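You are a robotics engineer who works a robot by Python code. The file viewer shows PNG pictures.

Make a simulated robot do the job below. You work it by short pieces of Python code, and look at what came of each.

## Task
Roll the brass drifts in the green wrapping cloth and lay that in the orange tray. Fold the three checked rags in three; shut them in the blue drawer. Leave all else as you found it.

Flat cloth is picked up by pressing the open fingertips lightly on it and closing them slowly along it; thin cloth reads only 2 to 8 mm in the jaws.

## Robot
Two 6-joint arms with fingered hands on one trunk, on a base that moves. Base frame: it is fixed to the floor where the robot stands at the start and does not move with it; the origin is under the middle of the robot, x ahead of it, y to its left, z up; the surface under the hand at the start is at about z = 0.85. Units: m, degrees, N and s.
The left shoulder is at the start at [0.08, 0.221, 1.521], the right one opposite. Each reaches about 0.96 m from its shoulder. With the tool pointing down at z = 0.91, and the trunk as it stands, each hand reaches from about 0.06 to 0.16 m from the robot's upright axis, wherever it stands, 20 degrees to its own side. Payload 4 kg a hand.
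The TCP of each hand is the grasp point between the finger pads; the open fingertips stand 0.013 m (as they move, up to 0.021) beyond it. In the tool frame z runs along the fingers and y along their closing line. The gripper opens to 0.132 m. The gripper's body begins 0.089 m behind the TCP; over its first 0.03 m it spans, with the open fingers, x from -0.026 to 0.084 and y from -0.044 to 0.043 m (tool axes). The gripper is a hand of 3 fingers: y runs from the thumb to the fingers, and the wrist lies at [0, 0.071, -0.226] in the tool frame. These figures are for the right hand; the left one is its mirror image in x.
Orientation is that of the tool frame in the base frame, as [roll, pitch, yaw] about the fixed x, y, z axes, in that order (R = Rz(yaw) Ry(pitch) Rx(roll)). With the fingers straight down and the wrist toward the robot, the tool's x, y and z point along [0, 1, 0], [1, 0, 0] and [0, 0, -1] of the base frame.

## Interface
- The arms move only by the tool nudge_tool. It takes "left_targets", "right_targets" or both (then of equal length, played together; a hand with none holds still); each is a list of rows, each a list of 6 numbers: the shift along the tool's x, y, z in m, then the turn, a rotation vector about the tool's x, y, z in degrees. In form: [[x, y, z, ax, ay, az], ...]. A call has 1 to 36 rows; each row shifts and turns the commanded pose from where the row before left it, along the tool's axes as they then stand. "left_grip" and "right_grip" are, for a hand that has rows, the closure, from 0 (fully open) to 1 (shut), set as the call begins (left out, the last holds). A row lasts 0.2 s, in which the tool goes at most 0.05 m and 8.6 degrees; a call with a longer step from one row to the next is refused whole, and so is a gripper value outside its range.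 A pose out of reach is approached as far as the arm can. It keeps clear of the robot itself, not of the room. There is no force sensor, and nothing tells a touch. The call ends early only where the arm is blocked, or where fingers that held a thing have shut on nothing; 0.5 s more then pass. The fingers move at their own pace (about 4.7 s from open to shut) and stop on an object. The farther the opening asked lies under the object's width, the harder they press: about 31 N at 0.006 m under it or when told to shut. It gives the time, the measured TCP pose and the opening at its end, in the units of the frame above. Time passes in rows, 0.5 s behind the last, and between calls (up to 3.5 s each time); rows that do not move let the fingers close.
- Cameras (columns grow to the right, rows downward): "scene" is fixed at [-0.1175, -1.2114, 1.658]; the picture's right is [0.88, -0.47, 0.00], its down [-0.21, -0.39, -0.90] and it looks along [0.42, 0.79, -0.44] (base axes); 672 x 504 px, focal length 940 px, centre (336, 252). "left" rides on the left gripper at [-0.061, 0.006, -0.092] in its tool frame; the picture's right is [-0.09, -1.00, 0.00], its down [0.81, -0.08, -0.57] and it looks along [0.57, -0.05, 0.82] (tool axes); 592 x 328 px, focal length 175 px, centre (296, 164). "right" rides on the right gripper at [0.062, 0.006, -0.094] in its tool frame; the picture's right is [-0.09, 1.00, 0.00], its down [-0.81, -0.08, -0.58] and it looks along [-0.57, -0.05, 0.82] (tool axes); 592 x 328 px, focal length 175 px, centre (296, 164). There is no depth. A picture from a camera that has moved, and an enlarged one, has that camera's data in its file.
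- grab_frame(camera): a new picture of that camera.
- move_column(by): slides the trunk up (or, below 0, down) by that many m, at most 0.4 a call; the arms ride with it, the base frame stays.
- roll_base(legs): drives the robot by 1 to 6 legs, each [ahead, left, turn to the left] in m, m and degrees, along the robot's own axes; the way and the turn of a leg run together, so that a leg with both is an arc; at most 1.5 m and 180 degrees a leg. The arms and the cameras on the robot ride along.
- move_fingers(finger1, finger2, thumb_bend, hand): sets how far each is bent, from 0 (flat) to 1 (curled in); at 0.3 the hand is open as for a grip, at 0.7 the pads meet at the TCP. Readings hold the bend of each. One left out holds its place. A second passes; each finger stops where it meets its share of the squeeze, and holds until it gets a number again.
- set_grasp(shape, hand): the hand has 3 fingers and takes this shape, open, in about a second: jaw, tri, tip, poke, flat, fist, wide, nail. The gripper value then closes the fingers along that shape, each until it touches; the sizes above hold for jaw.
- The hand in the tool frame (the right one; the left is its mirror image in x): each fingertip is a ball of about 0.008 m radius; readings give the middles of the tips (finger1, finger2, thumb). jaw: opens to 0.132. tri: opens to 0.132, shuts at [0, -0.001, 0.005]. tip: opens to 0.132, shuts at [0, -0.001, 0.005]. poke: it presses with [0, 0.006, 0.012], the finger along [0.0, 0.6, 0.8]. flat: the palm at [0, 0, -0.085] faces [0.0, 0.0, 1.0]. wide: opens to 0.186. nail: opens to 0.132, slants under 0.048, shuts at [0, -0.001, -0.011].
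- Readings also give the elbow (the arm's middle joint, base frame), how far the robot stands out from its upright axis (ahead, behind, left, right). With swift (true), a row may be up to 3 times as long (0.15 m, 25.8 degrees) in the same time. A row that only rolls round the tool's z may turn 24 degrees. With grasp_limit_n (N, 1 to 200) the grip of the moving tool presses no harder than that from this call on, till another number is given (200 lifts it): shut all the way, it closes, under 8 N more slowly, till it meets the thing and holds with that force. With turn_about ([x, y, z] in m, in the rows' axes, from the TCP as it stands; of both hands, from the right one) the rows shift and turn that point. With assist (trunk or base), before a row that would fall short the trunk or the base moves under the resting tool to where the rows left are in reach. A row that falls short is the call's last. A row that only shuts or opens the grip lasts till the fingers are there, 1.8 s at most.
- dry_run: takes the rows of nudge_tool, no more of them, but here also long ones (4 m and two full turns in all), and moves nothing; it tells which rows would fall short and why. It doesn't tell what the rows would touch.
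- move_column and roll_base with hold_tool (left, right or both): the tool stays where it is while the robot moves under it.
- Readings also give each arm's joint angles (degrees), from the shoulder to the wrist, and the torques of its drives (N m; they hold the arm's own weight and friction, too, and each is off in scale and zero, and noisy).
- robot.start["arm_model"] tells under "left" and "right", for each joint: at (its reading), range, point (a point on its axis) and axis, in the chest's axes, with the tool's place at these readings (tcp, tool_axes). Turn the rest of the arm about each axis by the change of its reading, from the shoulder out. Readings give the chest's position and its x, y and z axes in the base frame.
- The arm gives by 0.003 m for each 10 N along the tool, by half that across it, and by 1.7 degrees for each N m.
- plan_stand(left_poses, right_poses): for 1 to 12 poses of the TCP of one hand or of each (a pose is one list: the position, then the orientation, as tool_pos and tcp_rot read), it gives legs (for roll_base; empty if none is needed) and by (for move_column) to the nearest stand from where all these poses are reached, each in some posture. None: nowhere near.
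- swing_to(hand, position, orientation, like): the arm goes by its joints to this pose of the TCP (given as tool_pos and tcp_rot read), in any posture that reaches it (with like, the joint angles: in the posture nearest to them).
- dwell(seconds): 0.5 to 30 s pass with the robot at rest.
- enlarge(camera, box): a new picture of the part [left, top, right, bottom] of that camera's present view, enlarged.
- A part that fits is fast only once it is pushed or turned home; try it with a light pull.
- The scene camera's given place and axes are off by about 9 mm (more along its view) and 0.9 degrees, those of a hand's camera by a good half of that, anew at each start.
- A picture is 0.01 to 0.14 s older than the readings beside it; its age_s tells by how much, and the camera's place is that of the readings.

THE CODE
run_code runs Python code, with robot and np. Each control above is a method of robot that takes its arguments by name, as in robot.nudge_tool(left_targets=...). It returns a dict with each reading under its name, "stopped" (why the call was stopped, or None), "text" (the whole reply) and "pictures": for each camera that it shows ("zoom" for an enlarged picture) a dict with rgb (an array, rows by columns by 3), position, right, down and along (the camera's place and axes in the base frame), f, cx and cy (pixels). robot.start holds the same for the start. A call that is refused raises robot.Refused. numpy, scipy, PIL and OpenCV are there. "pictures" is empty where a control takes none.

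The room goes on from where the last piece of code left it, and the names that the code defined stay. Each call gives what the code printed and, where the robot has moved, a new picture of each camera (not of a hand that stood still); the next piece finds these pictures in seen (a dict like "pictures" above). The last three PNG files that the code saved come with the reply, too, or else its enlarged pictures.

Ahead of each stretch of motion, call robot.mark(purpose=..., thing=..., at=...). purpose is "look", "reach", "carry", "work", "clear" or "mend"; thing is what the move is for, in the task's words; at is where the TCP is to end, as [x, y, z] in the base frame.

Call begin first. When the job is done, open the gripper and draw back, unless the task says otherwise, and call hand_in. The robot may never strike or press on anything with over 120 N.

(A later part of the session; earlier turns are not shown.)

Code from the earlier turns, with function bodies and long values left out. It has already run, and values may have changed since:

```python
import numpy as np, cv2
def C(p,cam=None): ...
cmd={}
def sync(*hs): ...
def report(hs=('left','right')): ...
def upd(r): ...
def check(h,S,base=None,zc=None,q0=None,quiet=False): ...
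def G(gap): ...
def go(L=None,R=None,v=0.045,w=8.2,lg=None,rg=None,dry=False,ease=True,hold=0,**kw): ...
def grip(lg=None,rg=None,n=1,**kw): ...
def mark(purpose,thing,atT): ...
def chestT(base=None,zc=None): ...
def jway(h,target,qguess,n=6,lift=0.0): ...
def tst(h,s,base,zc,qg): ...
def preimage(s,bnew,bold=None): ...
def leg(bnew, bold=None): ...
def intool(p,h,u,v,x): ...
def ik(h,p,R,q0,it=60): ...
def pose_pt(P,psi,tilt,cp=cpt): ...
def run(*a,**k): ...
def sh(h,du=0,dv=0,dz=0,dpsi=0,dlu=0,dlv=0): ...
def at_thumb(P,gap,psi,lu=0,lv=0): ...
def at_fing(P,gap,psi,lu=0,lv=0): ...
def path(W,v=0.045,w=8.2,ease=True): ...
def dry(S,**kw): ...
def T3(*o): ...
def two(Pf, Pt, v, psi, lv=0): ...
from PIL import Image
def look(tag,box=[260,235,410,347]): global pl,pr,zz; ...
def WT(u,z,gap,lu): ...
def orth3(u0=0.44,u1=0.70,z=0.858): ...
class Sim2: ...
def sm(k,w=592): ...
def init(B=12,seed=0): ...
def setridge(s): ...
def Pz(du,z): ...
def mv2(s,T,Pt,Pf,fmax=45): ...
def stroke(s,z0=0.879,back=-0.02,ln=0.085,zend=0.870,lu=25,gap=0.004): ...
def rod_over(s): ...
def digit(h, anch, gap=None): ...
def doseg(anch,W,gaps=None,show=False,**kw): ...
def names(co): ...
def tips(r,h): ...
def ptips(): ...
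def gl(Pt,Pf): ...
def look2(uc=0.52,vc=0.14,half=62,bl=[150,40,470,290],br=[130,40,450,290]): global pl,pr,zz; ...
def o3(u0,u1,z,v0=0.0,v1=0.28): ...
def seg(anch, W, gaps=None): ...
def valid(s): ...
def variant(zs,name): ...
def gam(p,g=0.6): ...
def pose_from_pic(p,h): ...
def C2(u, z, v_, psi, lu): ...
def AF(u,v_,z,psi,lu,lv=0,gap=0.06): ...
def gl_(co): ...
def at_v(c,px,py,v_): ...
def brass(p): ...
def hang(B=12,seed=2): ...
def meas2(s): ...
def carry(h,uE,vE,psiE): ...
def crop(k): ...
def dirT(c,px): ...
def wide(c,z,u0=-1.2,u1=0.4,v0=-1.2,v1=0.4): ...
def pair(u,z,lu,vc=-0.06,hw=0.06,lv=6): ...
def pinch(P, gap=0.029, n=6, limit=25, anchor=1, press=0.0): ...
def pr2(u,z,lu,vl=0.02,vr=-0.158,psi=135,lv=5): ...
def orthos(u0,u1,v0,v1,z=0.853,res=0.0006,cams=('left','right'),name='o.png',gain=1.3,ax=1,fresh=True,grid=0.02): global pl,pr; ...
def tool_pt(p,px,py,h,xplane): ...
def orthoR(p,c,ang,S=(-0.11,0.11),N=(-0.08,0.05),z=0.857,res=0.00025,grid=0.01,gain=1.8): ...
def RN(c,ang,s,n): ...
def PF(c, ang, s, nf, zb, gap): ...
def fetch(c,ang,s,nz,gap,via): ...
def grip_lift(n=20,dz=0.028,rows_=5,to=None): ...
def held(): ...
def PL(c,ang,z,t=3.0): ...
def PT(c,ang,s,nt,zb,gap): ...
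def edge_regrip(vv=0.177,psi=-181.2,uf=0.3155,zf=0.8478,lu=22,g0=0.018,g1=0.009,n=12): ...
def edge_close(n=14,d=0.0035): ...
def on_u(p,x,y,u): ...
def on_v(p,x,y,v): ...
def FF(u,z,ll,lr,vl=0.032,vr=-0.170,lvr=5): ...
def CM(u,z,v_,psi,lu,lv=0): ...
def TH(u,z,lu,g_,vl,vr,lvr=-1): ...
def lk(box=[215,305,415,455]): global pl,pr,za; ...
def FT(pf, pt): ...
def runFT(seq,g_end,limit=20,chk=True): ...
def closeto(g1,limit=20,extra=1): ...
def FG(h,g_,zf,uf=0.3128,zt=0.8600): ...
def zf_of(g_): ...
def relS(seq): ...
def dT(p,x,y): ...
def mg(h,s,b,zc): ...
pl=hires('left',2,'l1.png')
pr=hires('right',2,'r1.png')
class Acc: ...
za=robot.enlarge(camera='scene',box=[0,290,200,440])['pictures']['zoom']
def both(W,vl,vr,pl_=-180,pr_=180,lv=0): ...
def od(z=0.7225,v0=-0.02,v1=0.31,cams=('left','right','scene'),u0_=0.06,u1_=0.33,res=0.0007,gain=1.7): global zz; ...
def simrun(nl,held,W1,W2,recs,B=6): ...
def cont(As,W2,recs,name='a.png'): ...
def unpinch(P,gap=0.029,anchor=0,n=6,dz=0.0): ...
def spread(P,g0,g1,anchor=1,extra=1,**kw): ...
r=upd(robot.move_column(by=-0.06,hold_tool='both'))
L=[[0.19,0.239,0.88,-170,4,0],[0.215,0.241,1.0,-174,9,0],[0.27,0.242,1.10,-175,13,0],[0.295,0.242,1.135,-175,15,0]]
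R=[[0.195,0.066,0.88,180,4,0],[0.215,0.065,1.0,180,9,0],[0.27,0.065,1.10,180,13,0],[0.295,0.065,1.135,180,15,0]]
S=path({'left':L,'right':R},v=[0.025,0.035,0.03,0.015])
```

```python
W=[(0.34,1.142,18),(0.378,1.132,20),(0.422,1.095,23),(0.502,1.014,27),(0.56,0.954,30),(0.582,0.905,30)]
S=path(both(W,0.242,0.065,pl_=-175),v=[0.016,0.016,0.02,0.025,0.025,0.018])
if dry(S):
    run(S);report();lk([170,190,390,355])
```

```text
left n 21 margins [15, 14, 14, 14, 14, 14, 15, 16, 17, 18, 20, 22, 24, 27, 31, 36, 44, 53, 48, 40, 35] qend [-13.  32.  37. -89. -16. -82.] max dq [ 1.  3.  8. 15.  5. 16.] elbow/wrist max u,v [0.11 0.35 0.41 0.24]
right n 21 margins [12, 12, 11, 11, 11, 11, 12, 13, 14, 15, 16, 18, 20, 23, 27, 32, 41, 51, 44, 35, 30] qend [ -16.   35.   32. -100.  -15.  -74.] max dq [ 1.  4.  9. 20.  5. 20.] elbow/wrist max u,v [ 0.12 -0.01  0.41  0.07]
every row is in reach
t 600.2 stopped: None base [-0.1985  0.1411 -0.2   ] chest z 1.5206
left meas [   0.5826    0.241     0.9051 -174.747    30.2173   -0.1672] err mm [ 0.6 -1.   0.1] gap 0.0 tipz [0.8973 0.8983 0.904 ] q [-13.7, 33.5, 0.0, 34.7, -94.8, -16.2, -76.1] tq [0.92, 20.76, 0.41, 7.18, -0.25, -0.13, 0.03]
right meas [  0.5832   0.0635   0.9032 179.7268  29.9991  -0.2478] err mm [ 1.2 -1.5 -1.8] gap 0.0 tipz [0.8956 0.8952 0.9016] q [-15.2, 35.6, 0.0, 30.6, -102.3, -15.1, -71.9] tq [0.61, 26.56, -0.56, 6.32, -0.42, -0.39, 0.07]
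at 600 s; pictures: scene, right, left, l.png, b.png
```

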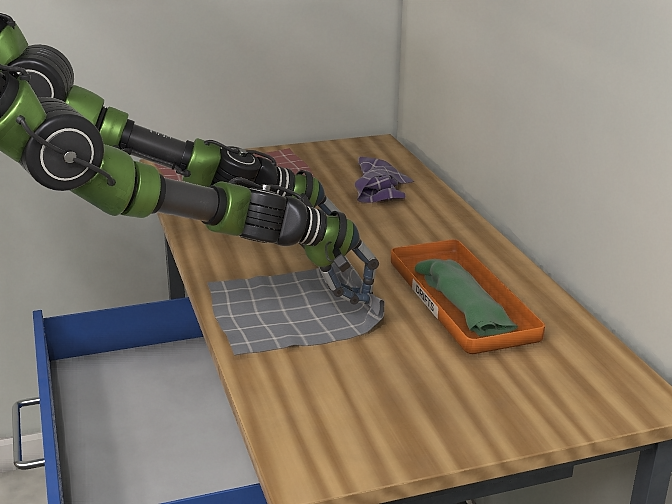

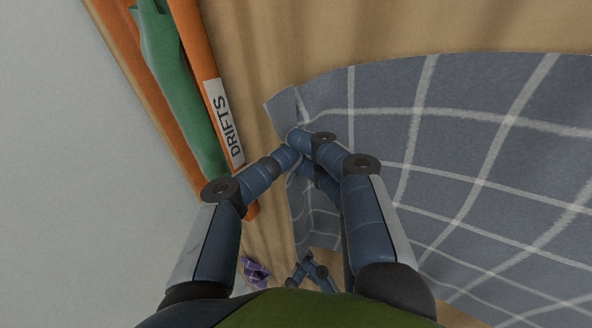

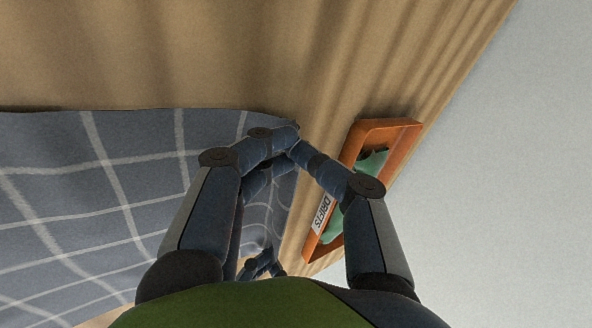

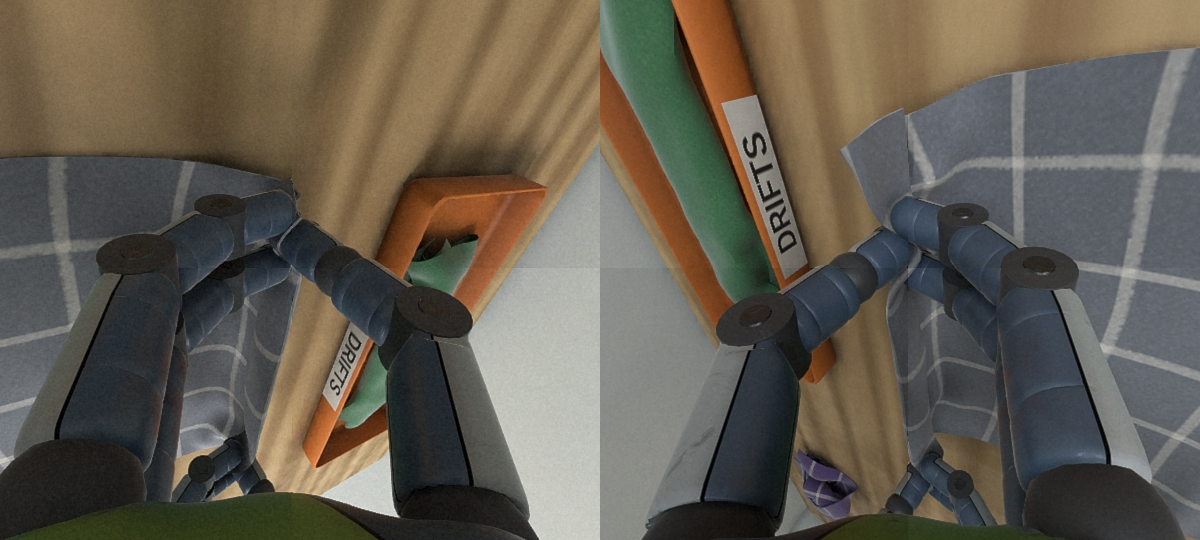

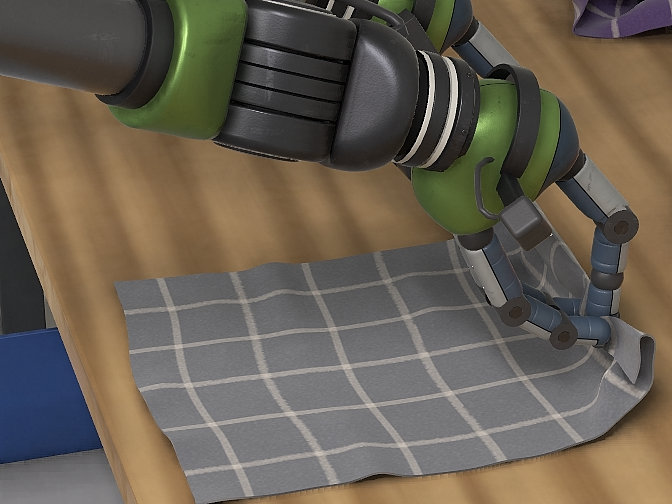

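```python
zz=robot.enlarge(camera='scene',box=[180,240,400,405])['pictures']['zoom']
zC=C(zz,'scene')
mark('clear','grey checked rag',[0.445,0.14,0.90])
S={h:np.array([cmd[h]+[0.0008*k,0,0.0015*k,0,0,0] for k in range(1,5)]) for h in ('left','right')}
run(S,lg=G(0.029),rg=G(0.029))
L=[[0.57,0.242,0.935,-176,27,0],[0.50,0.24,0.94,-179,12,0],[0.445,0.238,0.91,-180,0,0]]
R=[[0.57,0.063,0.935,180,27,0],[0.50,0.052,0.94,180,12,0],[0.445,0.042,0.91,180,0,0]]
mark('reach','grey checked rag',[0.445,0.14,0.865])
S=path({'left':L,'right':R},v=[0.02,0.035,0.03])
if dry(S):
    run(S);report()
    orthos(0.31,0.66,-0.02,0.30,z=0.8525,res=0.0005,grid=0.02,gain=1.5)
```

```text
left n 7 margins [42, 48, 26, 16, 12, 11, 10] qend [ -14.   20.   69.  -12.  -51. -162.] max dq [ 0.  3.  9. 23. 10. 24.] elbow/wrist max u,v [0.1  0.32 0.41 0.24]
right n 7 margins [37, 47, 26, 17, 13, 11, 10] qend [ -14.   21.   68.  -12.  -50. -162.] max dq [ 0.  4. 10. 27. 10. 28.] elbow/wrist max u,v [ 0.11 -0.02  0.41  0.06]
every row is in reach
t 603.7 stopped: None base [-0.1984  0.1411 -0.2   ] chest z 1.5206
left meas [   0.444     0.2373    0.9108 -179.7998    0.1007   -0.1996] err mm [-1.  -0.7  0.8] gap 0.0304 tipz [0.9061 0.9059 0.9071] q [-14.3, 20.3, 0.0, 68.7, -12.0, -50.1, -161.0] tq [0.48, 16.76, 0.11, 8.06, -0.04, 0.63, -0.01]
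right meas [  0.4452   0.0407   0.909  179.9     -0.1      0.0002] err mm [ 0.2 -1.3 -1. ] gap 0.0302 tipz [0.9039 0.904  0.9058] q [-13.7, 20.4, 0.0, 68.2, -11.6, -49.9, -161.9] tq [0.4, 21.47, 0.16, 7.81, -0.17, 0.41, 0.1]
at 604 s; pictures: scene, right, left, o.png
```

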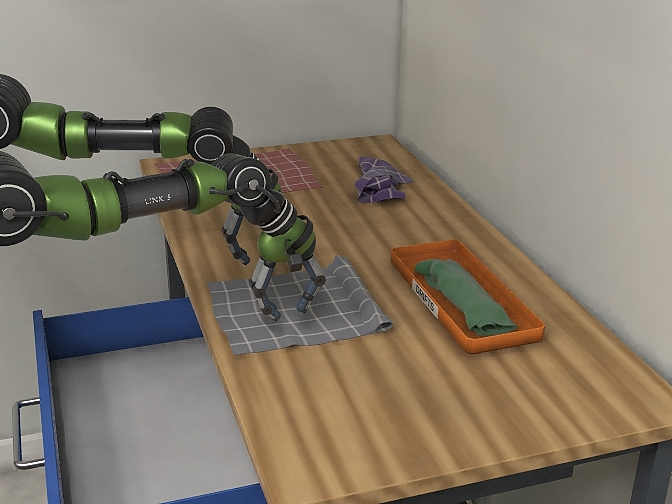

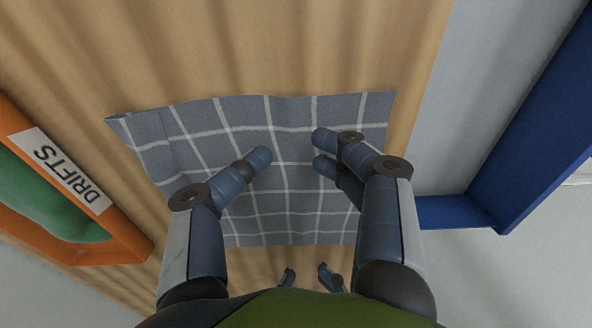

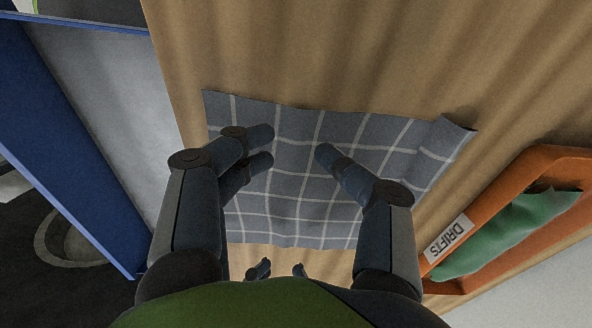

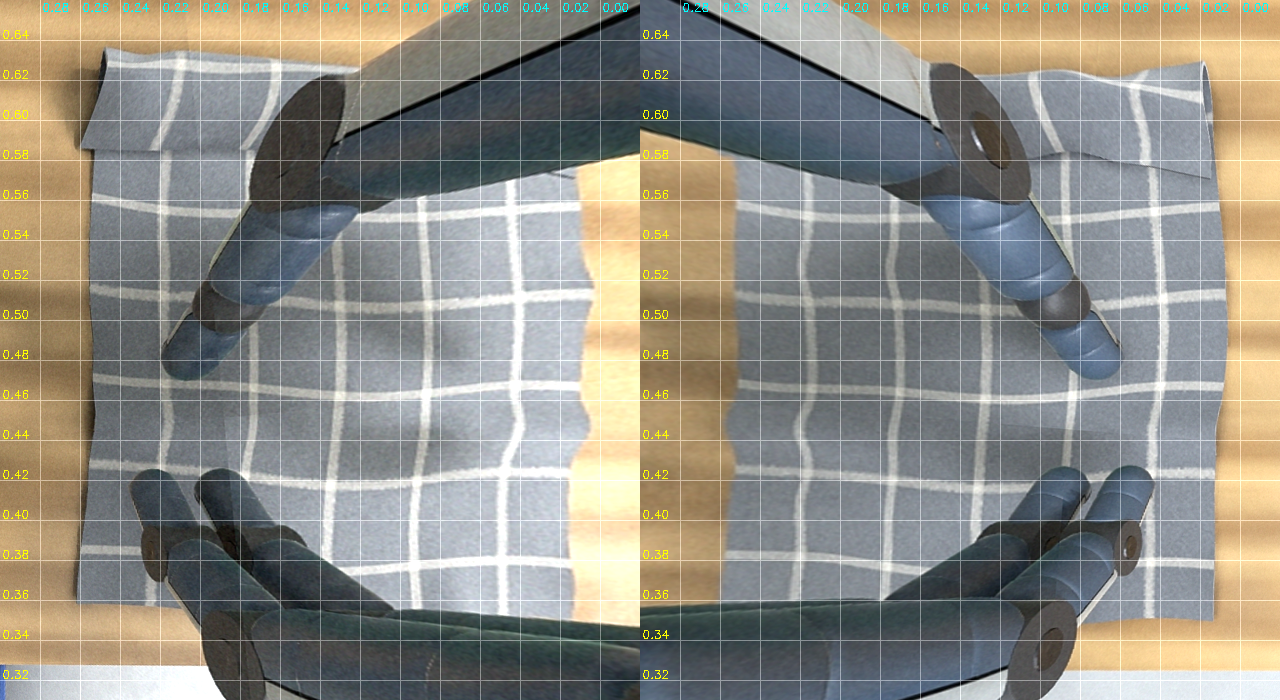

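```python
L=[[0.449,0.232,0.878,-180,0,0],[0.4495,0.2315,0.8625,-180,0,0]]
R=[[0.447,0.038,0.878,180,0,0],[0.447,0.037,0.8638,180,0,0]]
go(L=L,R=R,v=[0.016,0.007]);report()
pinch(['left','right'],n=7,anchor=0.5);report();ptips()
lk([170,220,390,385])
```

```text
t 605.3 stopped: None base [-0.1985  0.1411 -0.2   ] chest z 1.5208
left meas [   0.4488    0.2309    0.8649 -179.7995    0.3007   -0.1989] err mm [-0.7 -0.6  2.4] gap 0.0304 tipz [0.8601 0.8599 0.8613] q [-14.8, 23.6, 0.0, 55.7, -14.7, -40.8, -157.1] tq [0.45, 16.52, 0.16, 6.7, 0.0, 0.62, 0.02]
right meas [  0.447    0.0355   0.8651 179.8     -0.0003  -0.1   ] err mm [ 0.  -1.5  1.3] gap 0.0304 tipz [0.86   0.8601 0.8619] q [-13.0, 22.5, 0.0, 57.4, -13.0, -41.3, -160.0] tq [-0.36, 20.58, -0.85, 6.06, 0.13, 0.44, 0.11]
t 609.0 stopped: None base [-0.1984  0.1411 -0.2   ] chest z 1.5207
left meas [   0.4497    0.2307    0.8649 -179.7995    0.3007   -0.1989] err mm [ 0.2 -0.8  2.4] gap 0.0 tipz [0.8604 0.8591 0.8613] q [-14.8, 23.6, 0.0, 55.6, -14.7, -40.7, -157.1] tq [0.8, 15.27, 0.45, 6.52, 0.02, 0.29, -0.01]
right meas [  0.4488   0.036    0.8654 179.9      0.2     -0.0003] err mm [ 1.8 -1.   1.6] gap 0.0 tipz [0.86   0.8604 0.8611] q [-13.0, 22.6, 0.0, 57.3, -13.0, -41.1, -160.0] tq [1.14, 17.7, -0.78, 4.47, -0.07, 0.01, 0.06]
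left fingers [0.4451 0.2306 0.8598] thumb [0.4586 0.2302 0.8613]
right fingers [0.4437 0.0354 0.8602] thumb [0.4586 0.0367 0.8611]
at 609 s; pictures: scene, right, left, l.png, b.png
```

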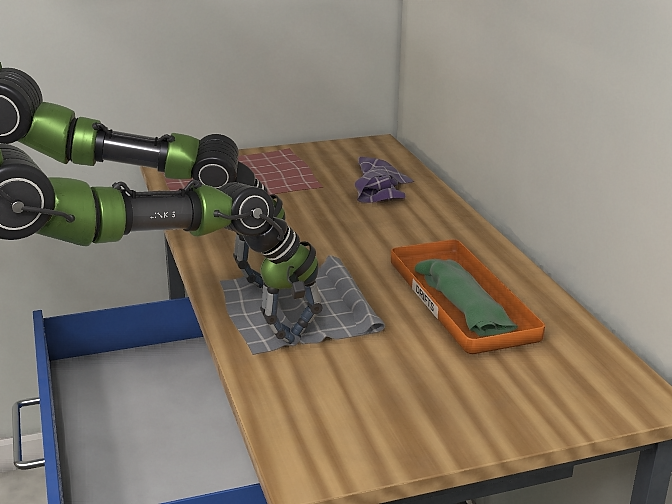

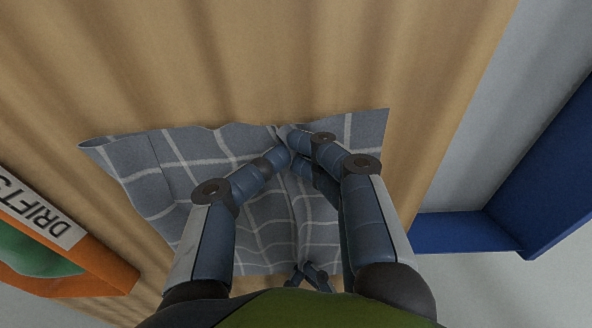

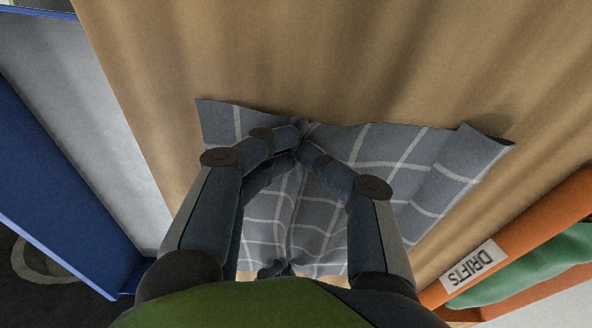

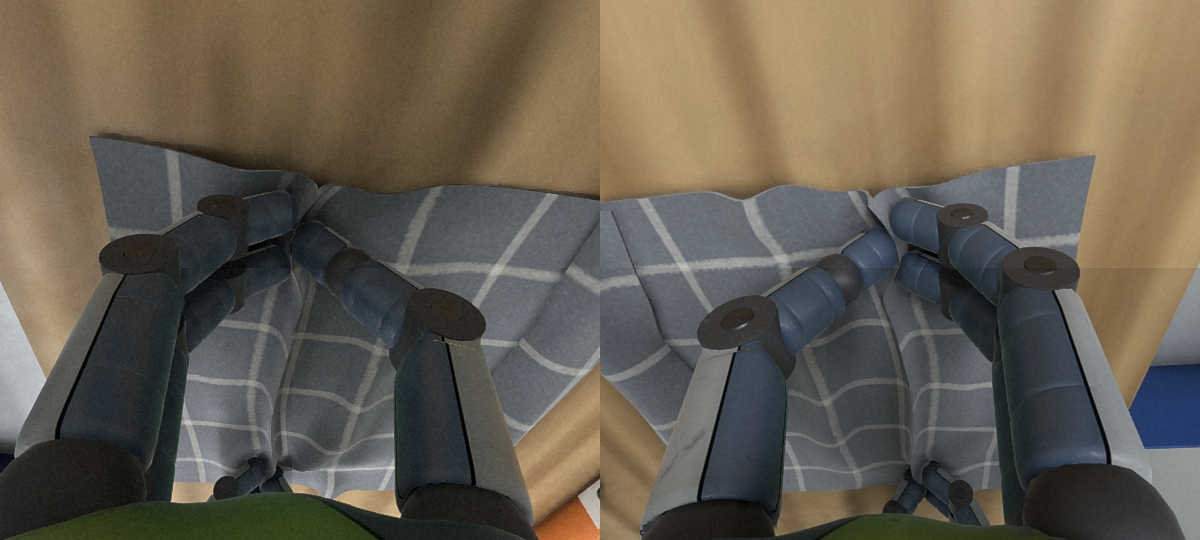

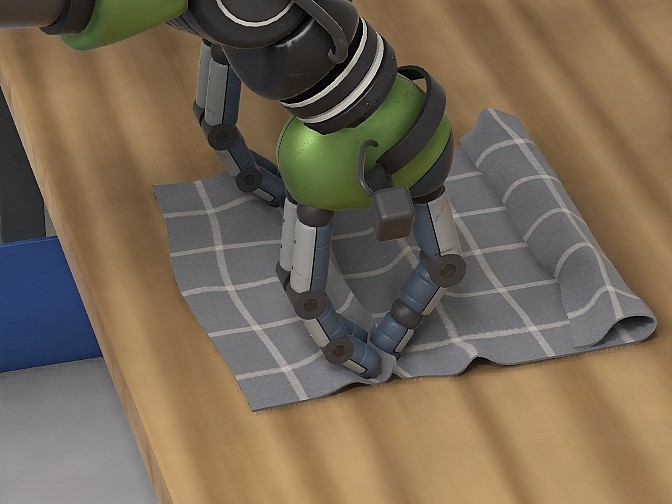

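```python
mark('carry','grey checked rag',[0.25,0.135,1.09])
vl,vr=0.2305,0.0385
L=[[0.4495,0.2308,0.873,-180,0,0],[0.448,vl,0.93,-180,3,0],[0.425,vl,1.02,-180,12,0],[0.37,vl,1.085,-180,15,0],[0.265,vl,1.09,-180,10,0]]
R=[[0.447,0.038,0.873,180,0,0],[0.447,vr,0.93,180,3,0],[0.425,vr,1.02,180,12,0],[0.37,vr,1.085,180,15,0],[0.265,vr,1.09,180,10,0]]
S=path({'left':L,'right':R},v=[0.006,0.018,0.028,0.025,0.022])
if dry(S):
    run(S);report();lk([20,100,380,370])
```

```text
left n 18 margins [14, 14, 13, 12, 12, 11, 11, 11, 11, 11, 11, 11, 11, 12, 12, 13, 13, 14] qend [ -26.   -6.  130.  -20.  -78. -158.] max dq [1. 3. 7. 1. 3. 1.] elbow/wrist max u,v [0.06 0.36 0.38 0.23]
right n 18 margins [12, 12, 11, 11, 10, 10, 10, 10, 9, 9, 9, 9, 9, 10, 10, 11, 11, 12] qend [ -23.   -7.  130.  -18.  -77. -160.] max dq [1. 3. 7. 1. 3. 1.] elbow/wrist max u,v [ 0.06 -0.04  0.38  0.04]
every row is in reach
t 614.0 stopped: None base [-0.1984  0.1411 -0.2   ] chest z 1.5206
left meas [   0.2624    0.2299    1.0898 -180.2      10.3999   -0.0363] err mm [-2.6 -0.6 -0.2] gap 0.0 tipz [1.0847 1.0832 1.0873] q [-26.0, -6.4, 0.0, 129.6, -20.1, -76.6, -158.1] tq [1.49, 7.18, 0.33, 8.0, -0.2, 0.61, -0.15]
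right meas [  0.2638   0.0373   1.0893 179.8822  10.2004   0.1801] err mm [-1.2 -1.2 -0.7] gap 0.0 tipz [1.0831 1.0837 1.0876] q [-22.8, -7.2, 0.0, 130.4, -17.9, -75.9, -160.2] tq [1.31, 8.06, 0.0, 8.06, -0.26, 0.48, 0.07]
at 615 s; pictures: scene, right, left, l.png, b.png
```

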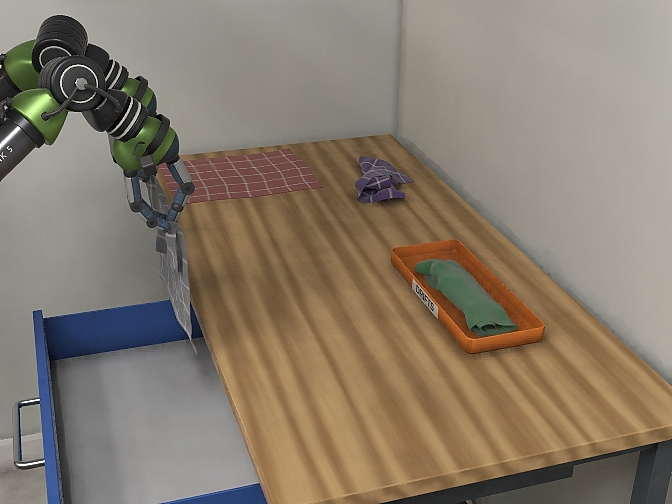

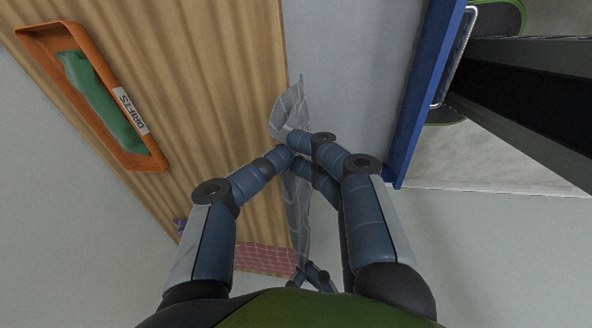

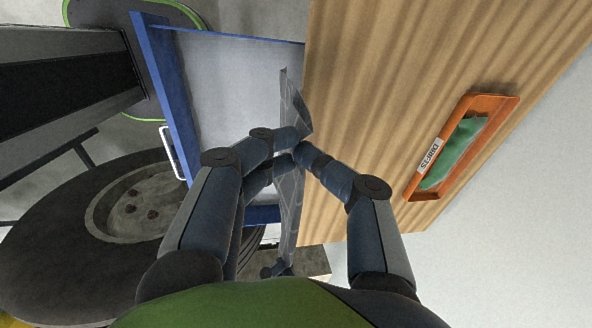

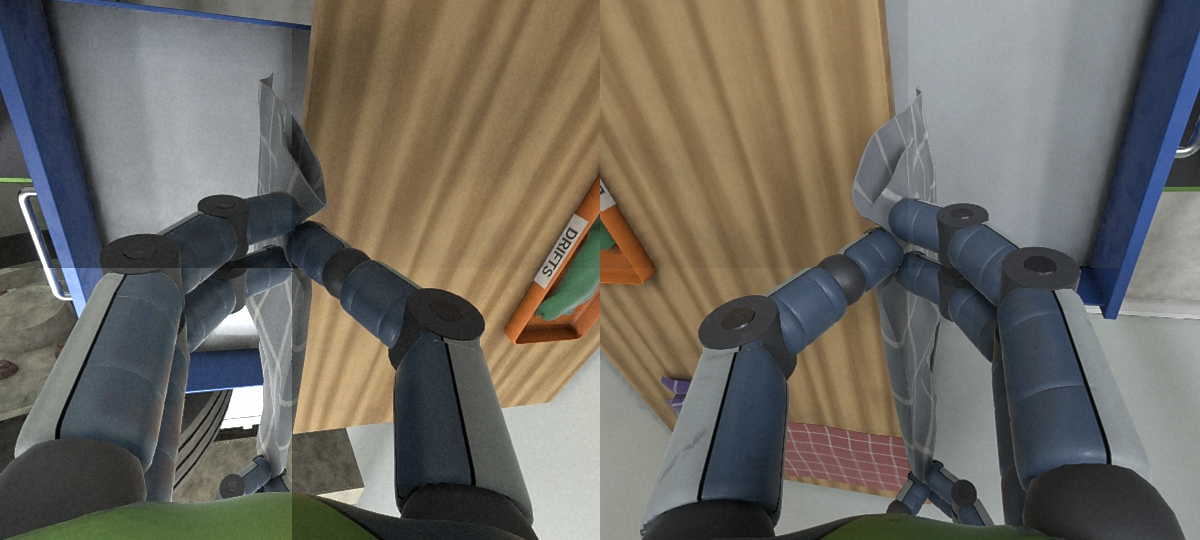

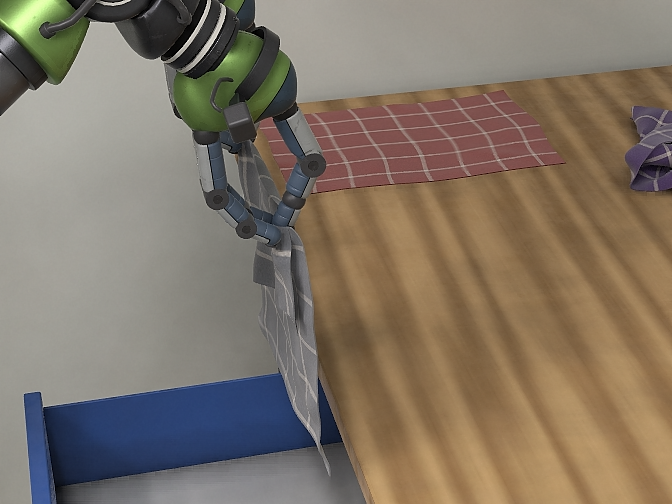

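```python
zC=C(za,'scene');lC=C(pl);rC=C(pr)
print('right bottom',T3((zC,329,477),(rC,602,148)))
print('left bottom',T3((zC,260,323),(lC,572,133)))
print('short',on_v(zC,297,322,0.015),on_v(zC,254,281,0.25))
zb=robot.enlarge(camera='scene',box=[80,210,280,360])['pictures']['zoom'];Image.fromarray(gam(zb,0.75)).save('b.png')
```

```text
right bottom (array([0.2909, 0.0151, 0.8622]), [0.0001, 0.0001])
left bottom (array([0.2788, 0.2649, 0.8828]), [0.0047, 0.0047])
short [0.2735 0.015  1.0107] [0.27   0.25   0.9343]
at 615 s; pictures: b.png
```

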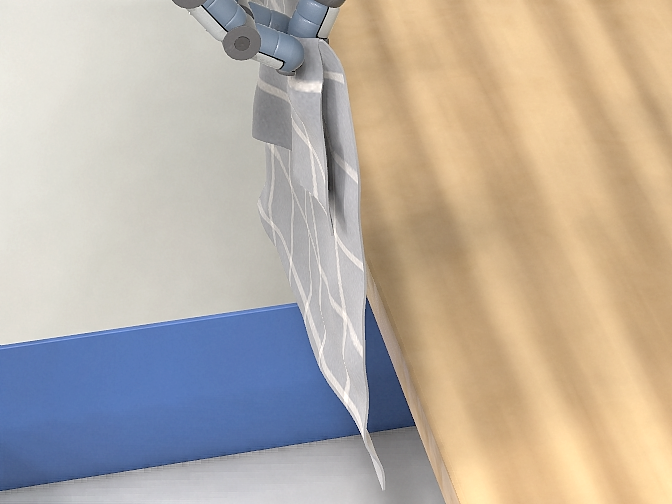

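```python
zl=robot.enlarge(camera='left',box=[240,55,340,135])['pictures']['zoom'];zr=robot.enlarge(camera='right',box=[240,65,340,145])['pictures']['zoom']
zl2=robot.enlarge(camera='left',box=[240,170,340,280])['pictures']['zoom'];zr2=robot.enlarge(camera='right',box=[250,170,350,280])['pictures']['zoom']
Image.fromarray(np.vstack([np.hstack([gam(zl,0.6),gam(zr,0.6)]),np.hstack([gam(zl2,0.6),gam(zr2,0.6)])])).save('l.png')
zb=robot.enlarge(camera='scene',box=[130,255,242,339])['pictures']['zoom'];Image.fromarray(gam(zb,0.9)).save('b.png')
```

```text
at 615 s; pictures: l.png, b.png
```

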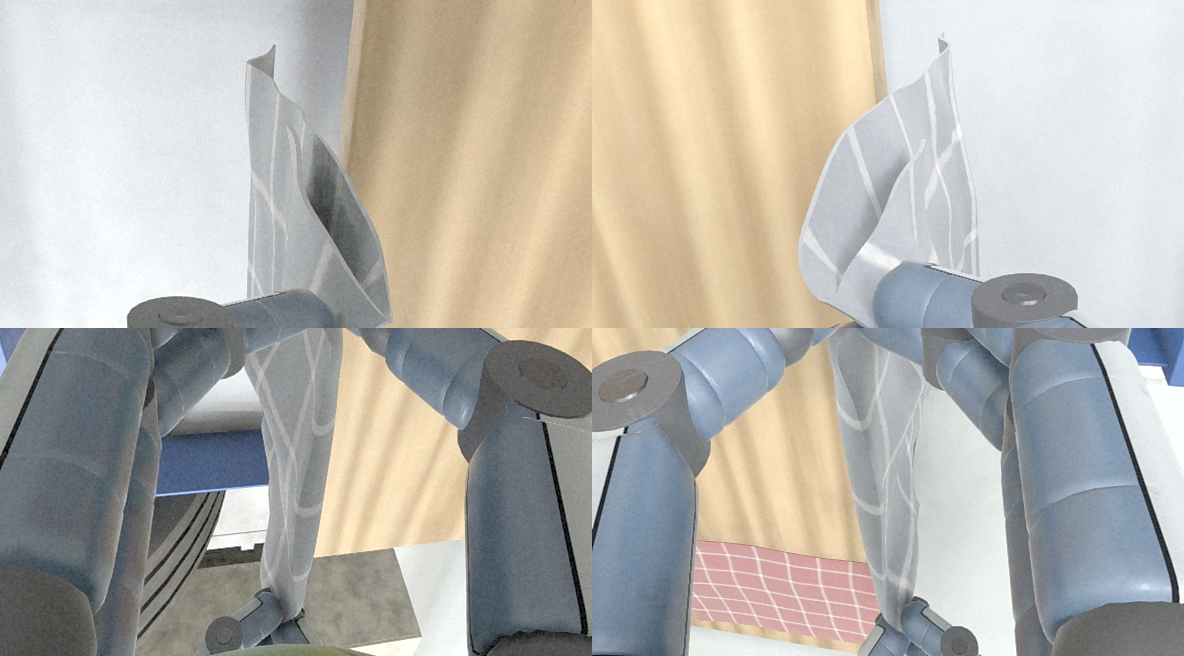

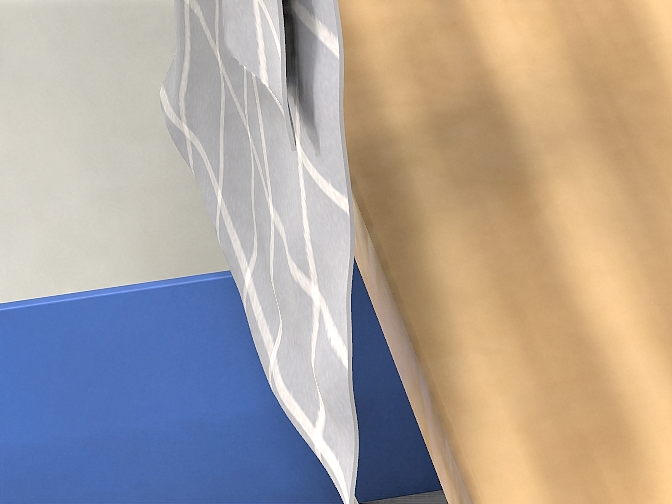

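```python
sync()
vl,vr=0.232,0.0395
mark('work','grey checked rag (fold in three in the blue drawer)',[0.228,0.135,0.75])
W=[(0.252,0.985,8),(0.246,0.955,7),(0.226,0.945,6),(0.19,0.937,5),(0.15,0.912,3),(0.096,0.840,0),(0.100,0.832,0),(0.13,0.829,0),(0.16,0.821,-2),(0.192,0.798,-4)]
S=path(both(W,vl,vr),v=[0.03,0.02,0.012,0.014,0.016,0.018,0.012,0.014,0.014,0.014])
if dry(S):
    run(S);report();lk([50,330,230,465]);od(z=0.724,res=0.0006,u0_=0.08,u1_=0.29,v0=-0.01,v1=0.28,cams=('left','right'),gain=1.8)
```

```text
left n 27 margins [15, 17, 18, 20, 22, 23, 24, 25, 27, 28, 30, 30, 31, 32, 33, 35, 37, 39, 39, 41, 43, 40, 37, 34, 32, 31, 30] qend [ -27.  -12.   89.  -22.  -46. -142.] max dq [2. 2. 4. 3. 4. 4.] elbow/wrist max u,v [-0.13  0.46  0.15  0.23]
right n 27 margins [13, 15, 16, 18, 19, 21, 22, 23, 24, 26, 28, 30, 31, 32, 33, 35, 37, 38, 39, 40, 40, 38, 34, 31, 29, 28, 27] qend [ -25.  -12.   88.  -20.  -45. -145.] max dq [2. 2. 4. 3. 4. 4.] elbow/wrist max u,v [-0.13 -0.09  0.16  0.04]
every row is in reach
t 620.5 stopped: None base [-0.1984  0.1411 -0.2   ] chest z 1.5206
left meas [   0.1917    0.2316    0.799  -179.8      -3.9      -0.0136] err mm [-0.3 -0.4  1. ] gap 0.0 tipz [0.7949 0.7935 0.7943] q [-27.1, -11.2, 0.0, 87.8, -22.1, -45.8, -141.6] tq [1.15, 4.9, 0.29, 7.13, -0.14, 0.48, -0.11]
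right meas [  0.1913   0.039    0.798  180.      -4.1      0.    ] err mm [-0.7 -0.5  0. ] gap 0.0 tipz [0.7935 0.7933 0.7943] q [-24.6, -12.0, 0.0, 88.4, -20.3, -44.8, -144.8] tq [-0.62, 6.35, 0.11, 7.63, -0.41, 0.3, -0.07]
at 621 s; pictures: scene, right, left, l.png, b.png, o.png
```

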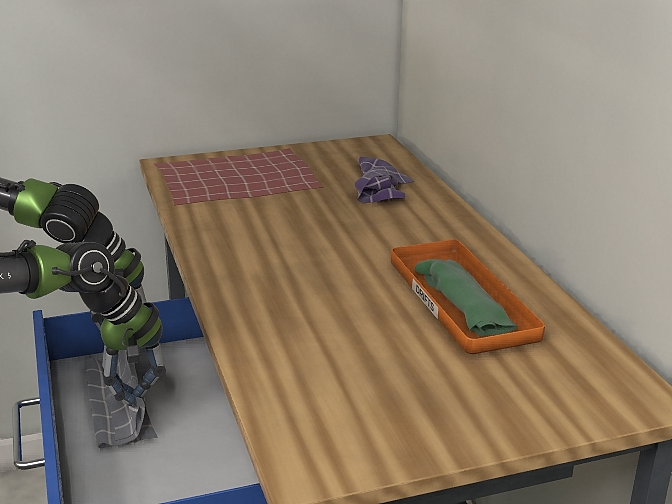

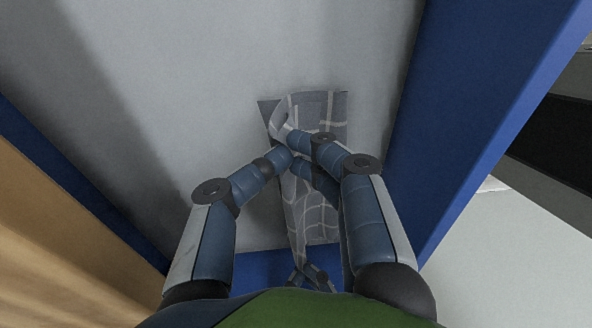

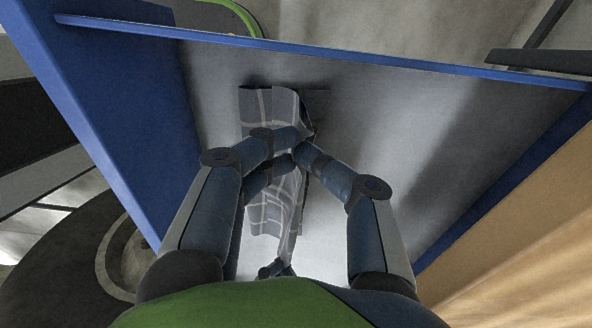

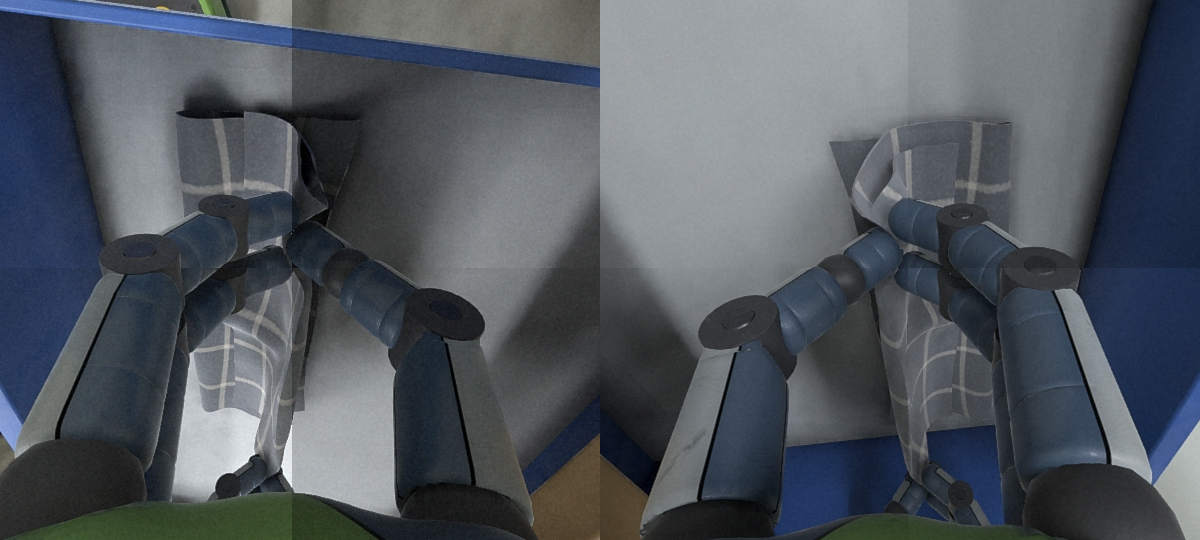

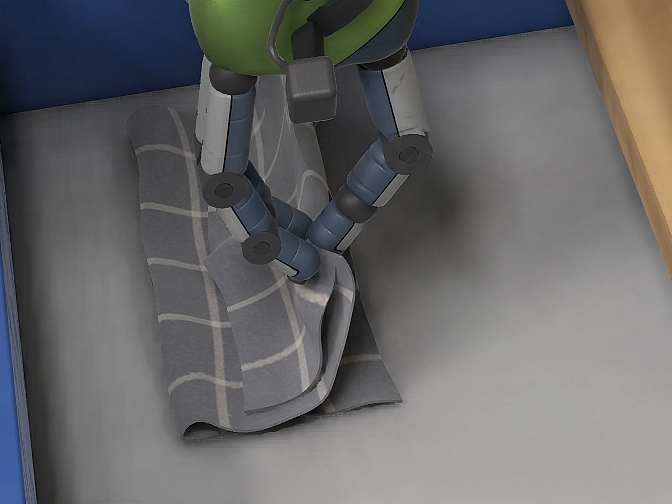

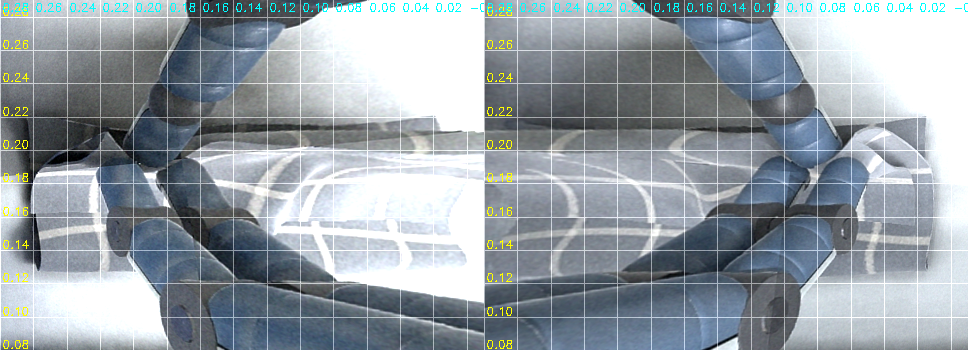

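```python
W=[(0.213,0.775,-7),(0.226,0.753,-9)]
run(path(both(W,vl,vr),v=0.011));report();lk([60,330,240,465]);od(z=0.724,res=0.0006,u0_=0.08,u1_=0.29,v0=-0.01,v1=0.28,cams=('left','right'),gain=1.8)
```

```text
t 622.5 stopped: None base [-0.1984  0.1411 -0.2   ] chest z 1.5206
left meas [   0.2251    0.2317    0.7532 -179.9154   -8.7997   -0.2138] err mm [-0.9 -0.3  0.2] gap 0.0 tipz [0.7495 0.7482 0.7479] q [-22.8, -1.1, 0.0, 70.3, -17.6, -41.2, -146.7] tq [1.0, 8.01, 0.19, 7.07, -0.21, 0.39, -0.08]
right meas [  0.2251   0.0391   0.7535 179.9923  -8.8     -0.0992] err mm [-0.9 -0.4  0.5] gap 0.0 tipz [0.7494 0.7492 0.7492] q [-20.9, -1.9, 0.0, 71.1, -16.6, -40.9, -149.3] tq [1.21, 9.73, -0.5, 6.34, -0.27, 0.23, -0.07]
at 622 s; pictures: scene, right, left, l.png, b.png, o.png
```

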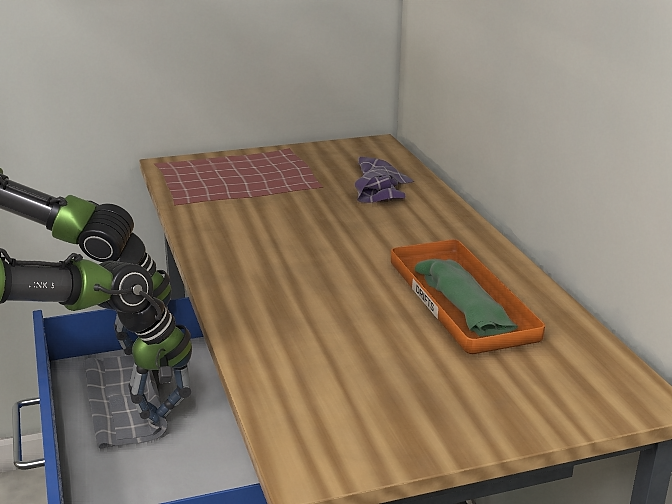

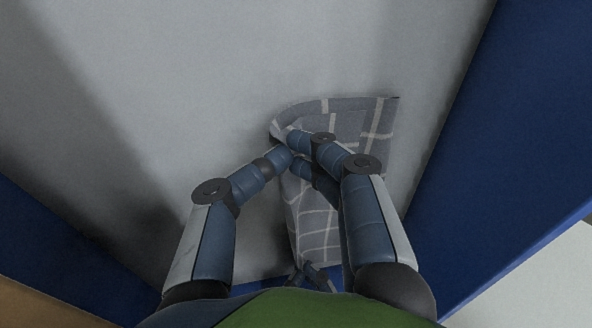

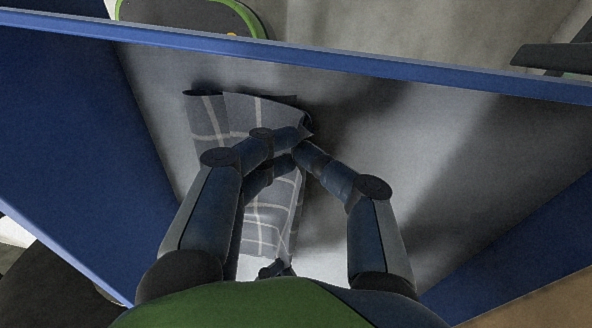

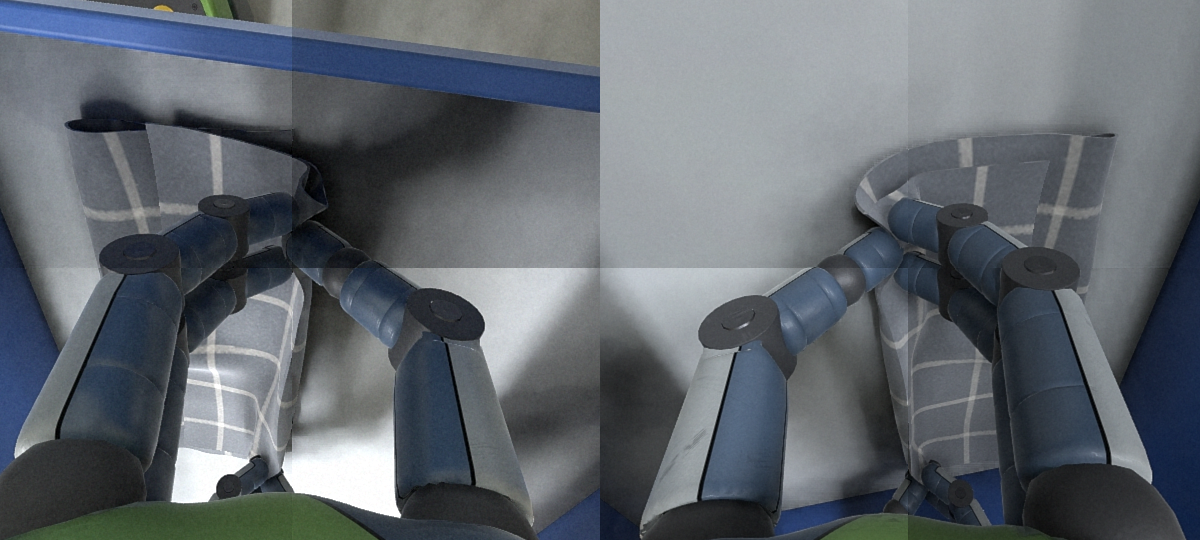

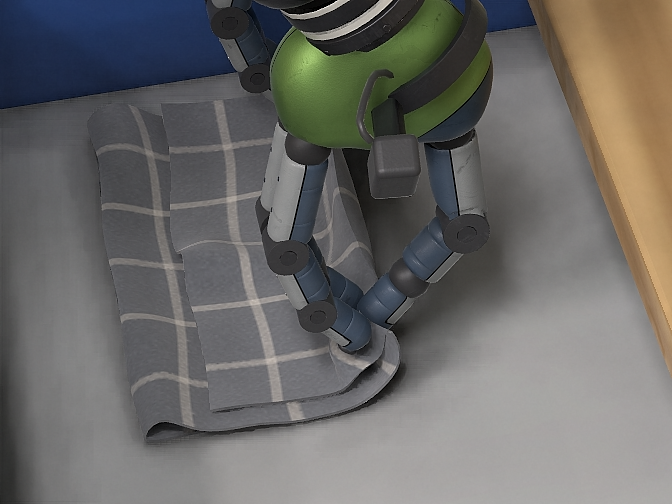

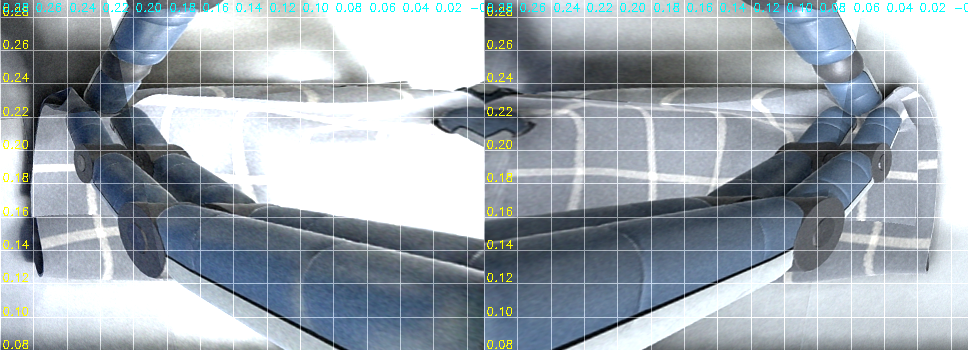

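```python
mark('mend','grey checked rag (line up the top layer)',[0.212,0.135,0.753])
W=[(0.205,0.79,-6),(0.165,0.826,-2),(0.132,0.838,0),(0.130,0.830,0),(0.142,0.823,0),(0.168,0.816,-2),(0.192,0.796,-5),(0.206,0.774,-7),(0.214,0.753,-9)]
S=path(both(W,vl,vr),v=[0.016,0.016,0.014,0.008,0.01,0.013,0.013,0.012,0.011])
if dry(S):
    run(S);report();lk([60,330,240,465]);od(z=0.724,res=0.0006,u0_=0.08,u1_=0.29,v0=-0.01,v1=0.28,cams=('left','right'),gain=1.6)
```

```text
left n 21 margins [25, 26, 27, 28, 30, 32, 35, 37, 41, 42, 42, 40, 37, 34, 31, 29, 28, 27, 27, 26, 26] qend [ -24.   -3.   73.  -18.  -42. -146.] max dq [2. 3. 5. 2. 2. 3.] elbow/wrist max u,v [-0.1   0.43  0.19  0.23]
right n 21 margins [23, 23, 24, 26, 27, 29, 32, 35, 38, 39, 39, 37, 34, 31, 29, 27, 26, 25, 24, 24, 24] qend [ -22.   -3.   73.  -17.  -41. -148.] max dq [2. 3. 5. 2. 2. 3.] elbow/wrist max u,v [-0.1  -0.07  0.19  0.04]
every row is in reach
t 627.7 stopped: None base [-0.1984  0.1411 -0.2   ] chest z 1.5206
left meas [   0.2134    0.2321    0.7534 -179.992    -9.1       0.0992] err mm [-0.6  0.1  0.4] gap 0.0 tipz [0.7498 0.7484 0.748 ] q [-23.6, -2.7, 0.0, 72.0, -18.1, -41.9, -145.9] tq [1.11, 7.1, 0.29, 7.31, -0.26, 0.28, -0.09]
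right meas [  0.2131   0.0389   0.7531 179.7     -8.9999   0.0471] err mm [-0.9 -0.6  0.1] gap 0.0 tipz [0.749  0.7488 0.7488] q [-21.5, -3.5, 0.0, 72.8, -16.9, -41.4, -148.1] tq [1.21, 8.94, -0.17, 6.17, -0.39, 0.11, -0.07]
at 628 s; pictures: scene, right, left, l.png, b.png, o.png
```

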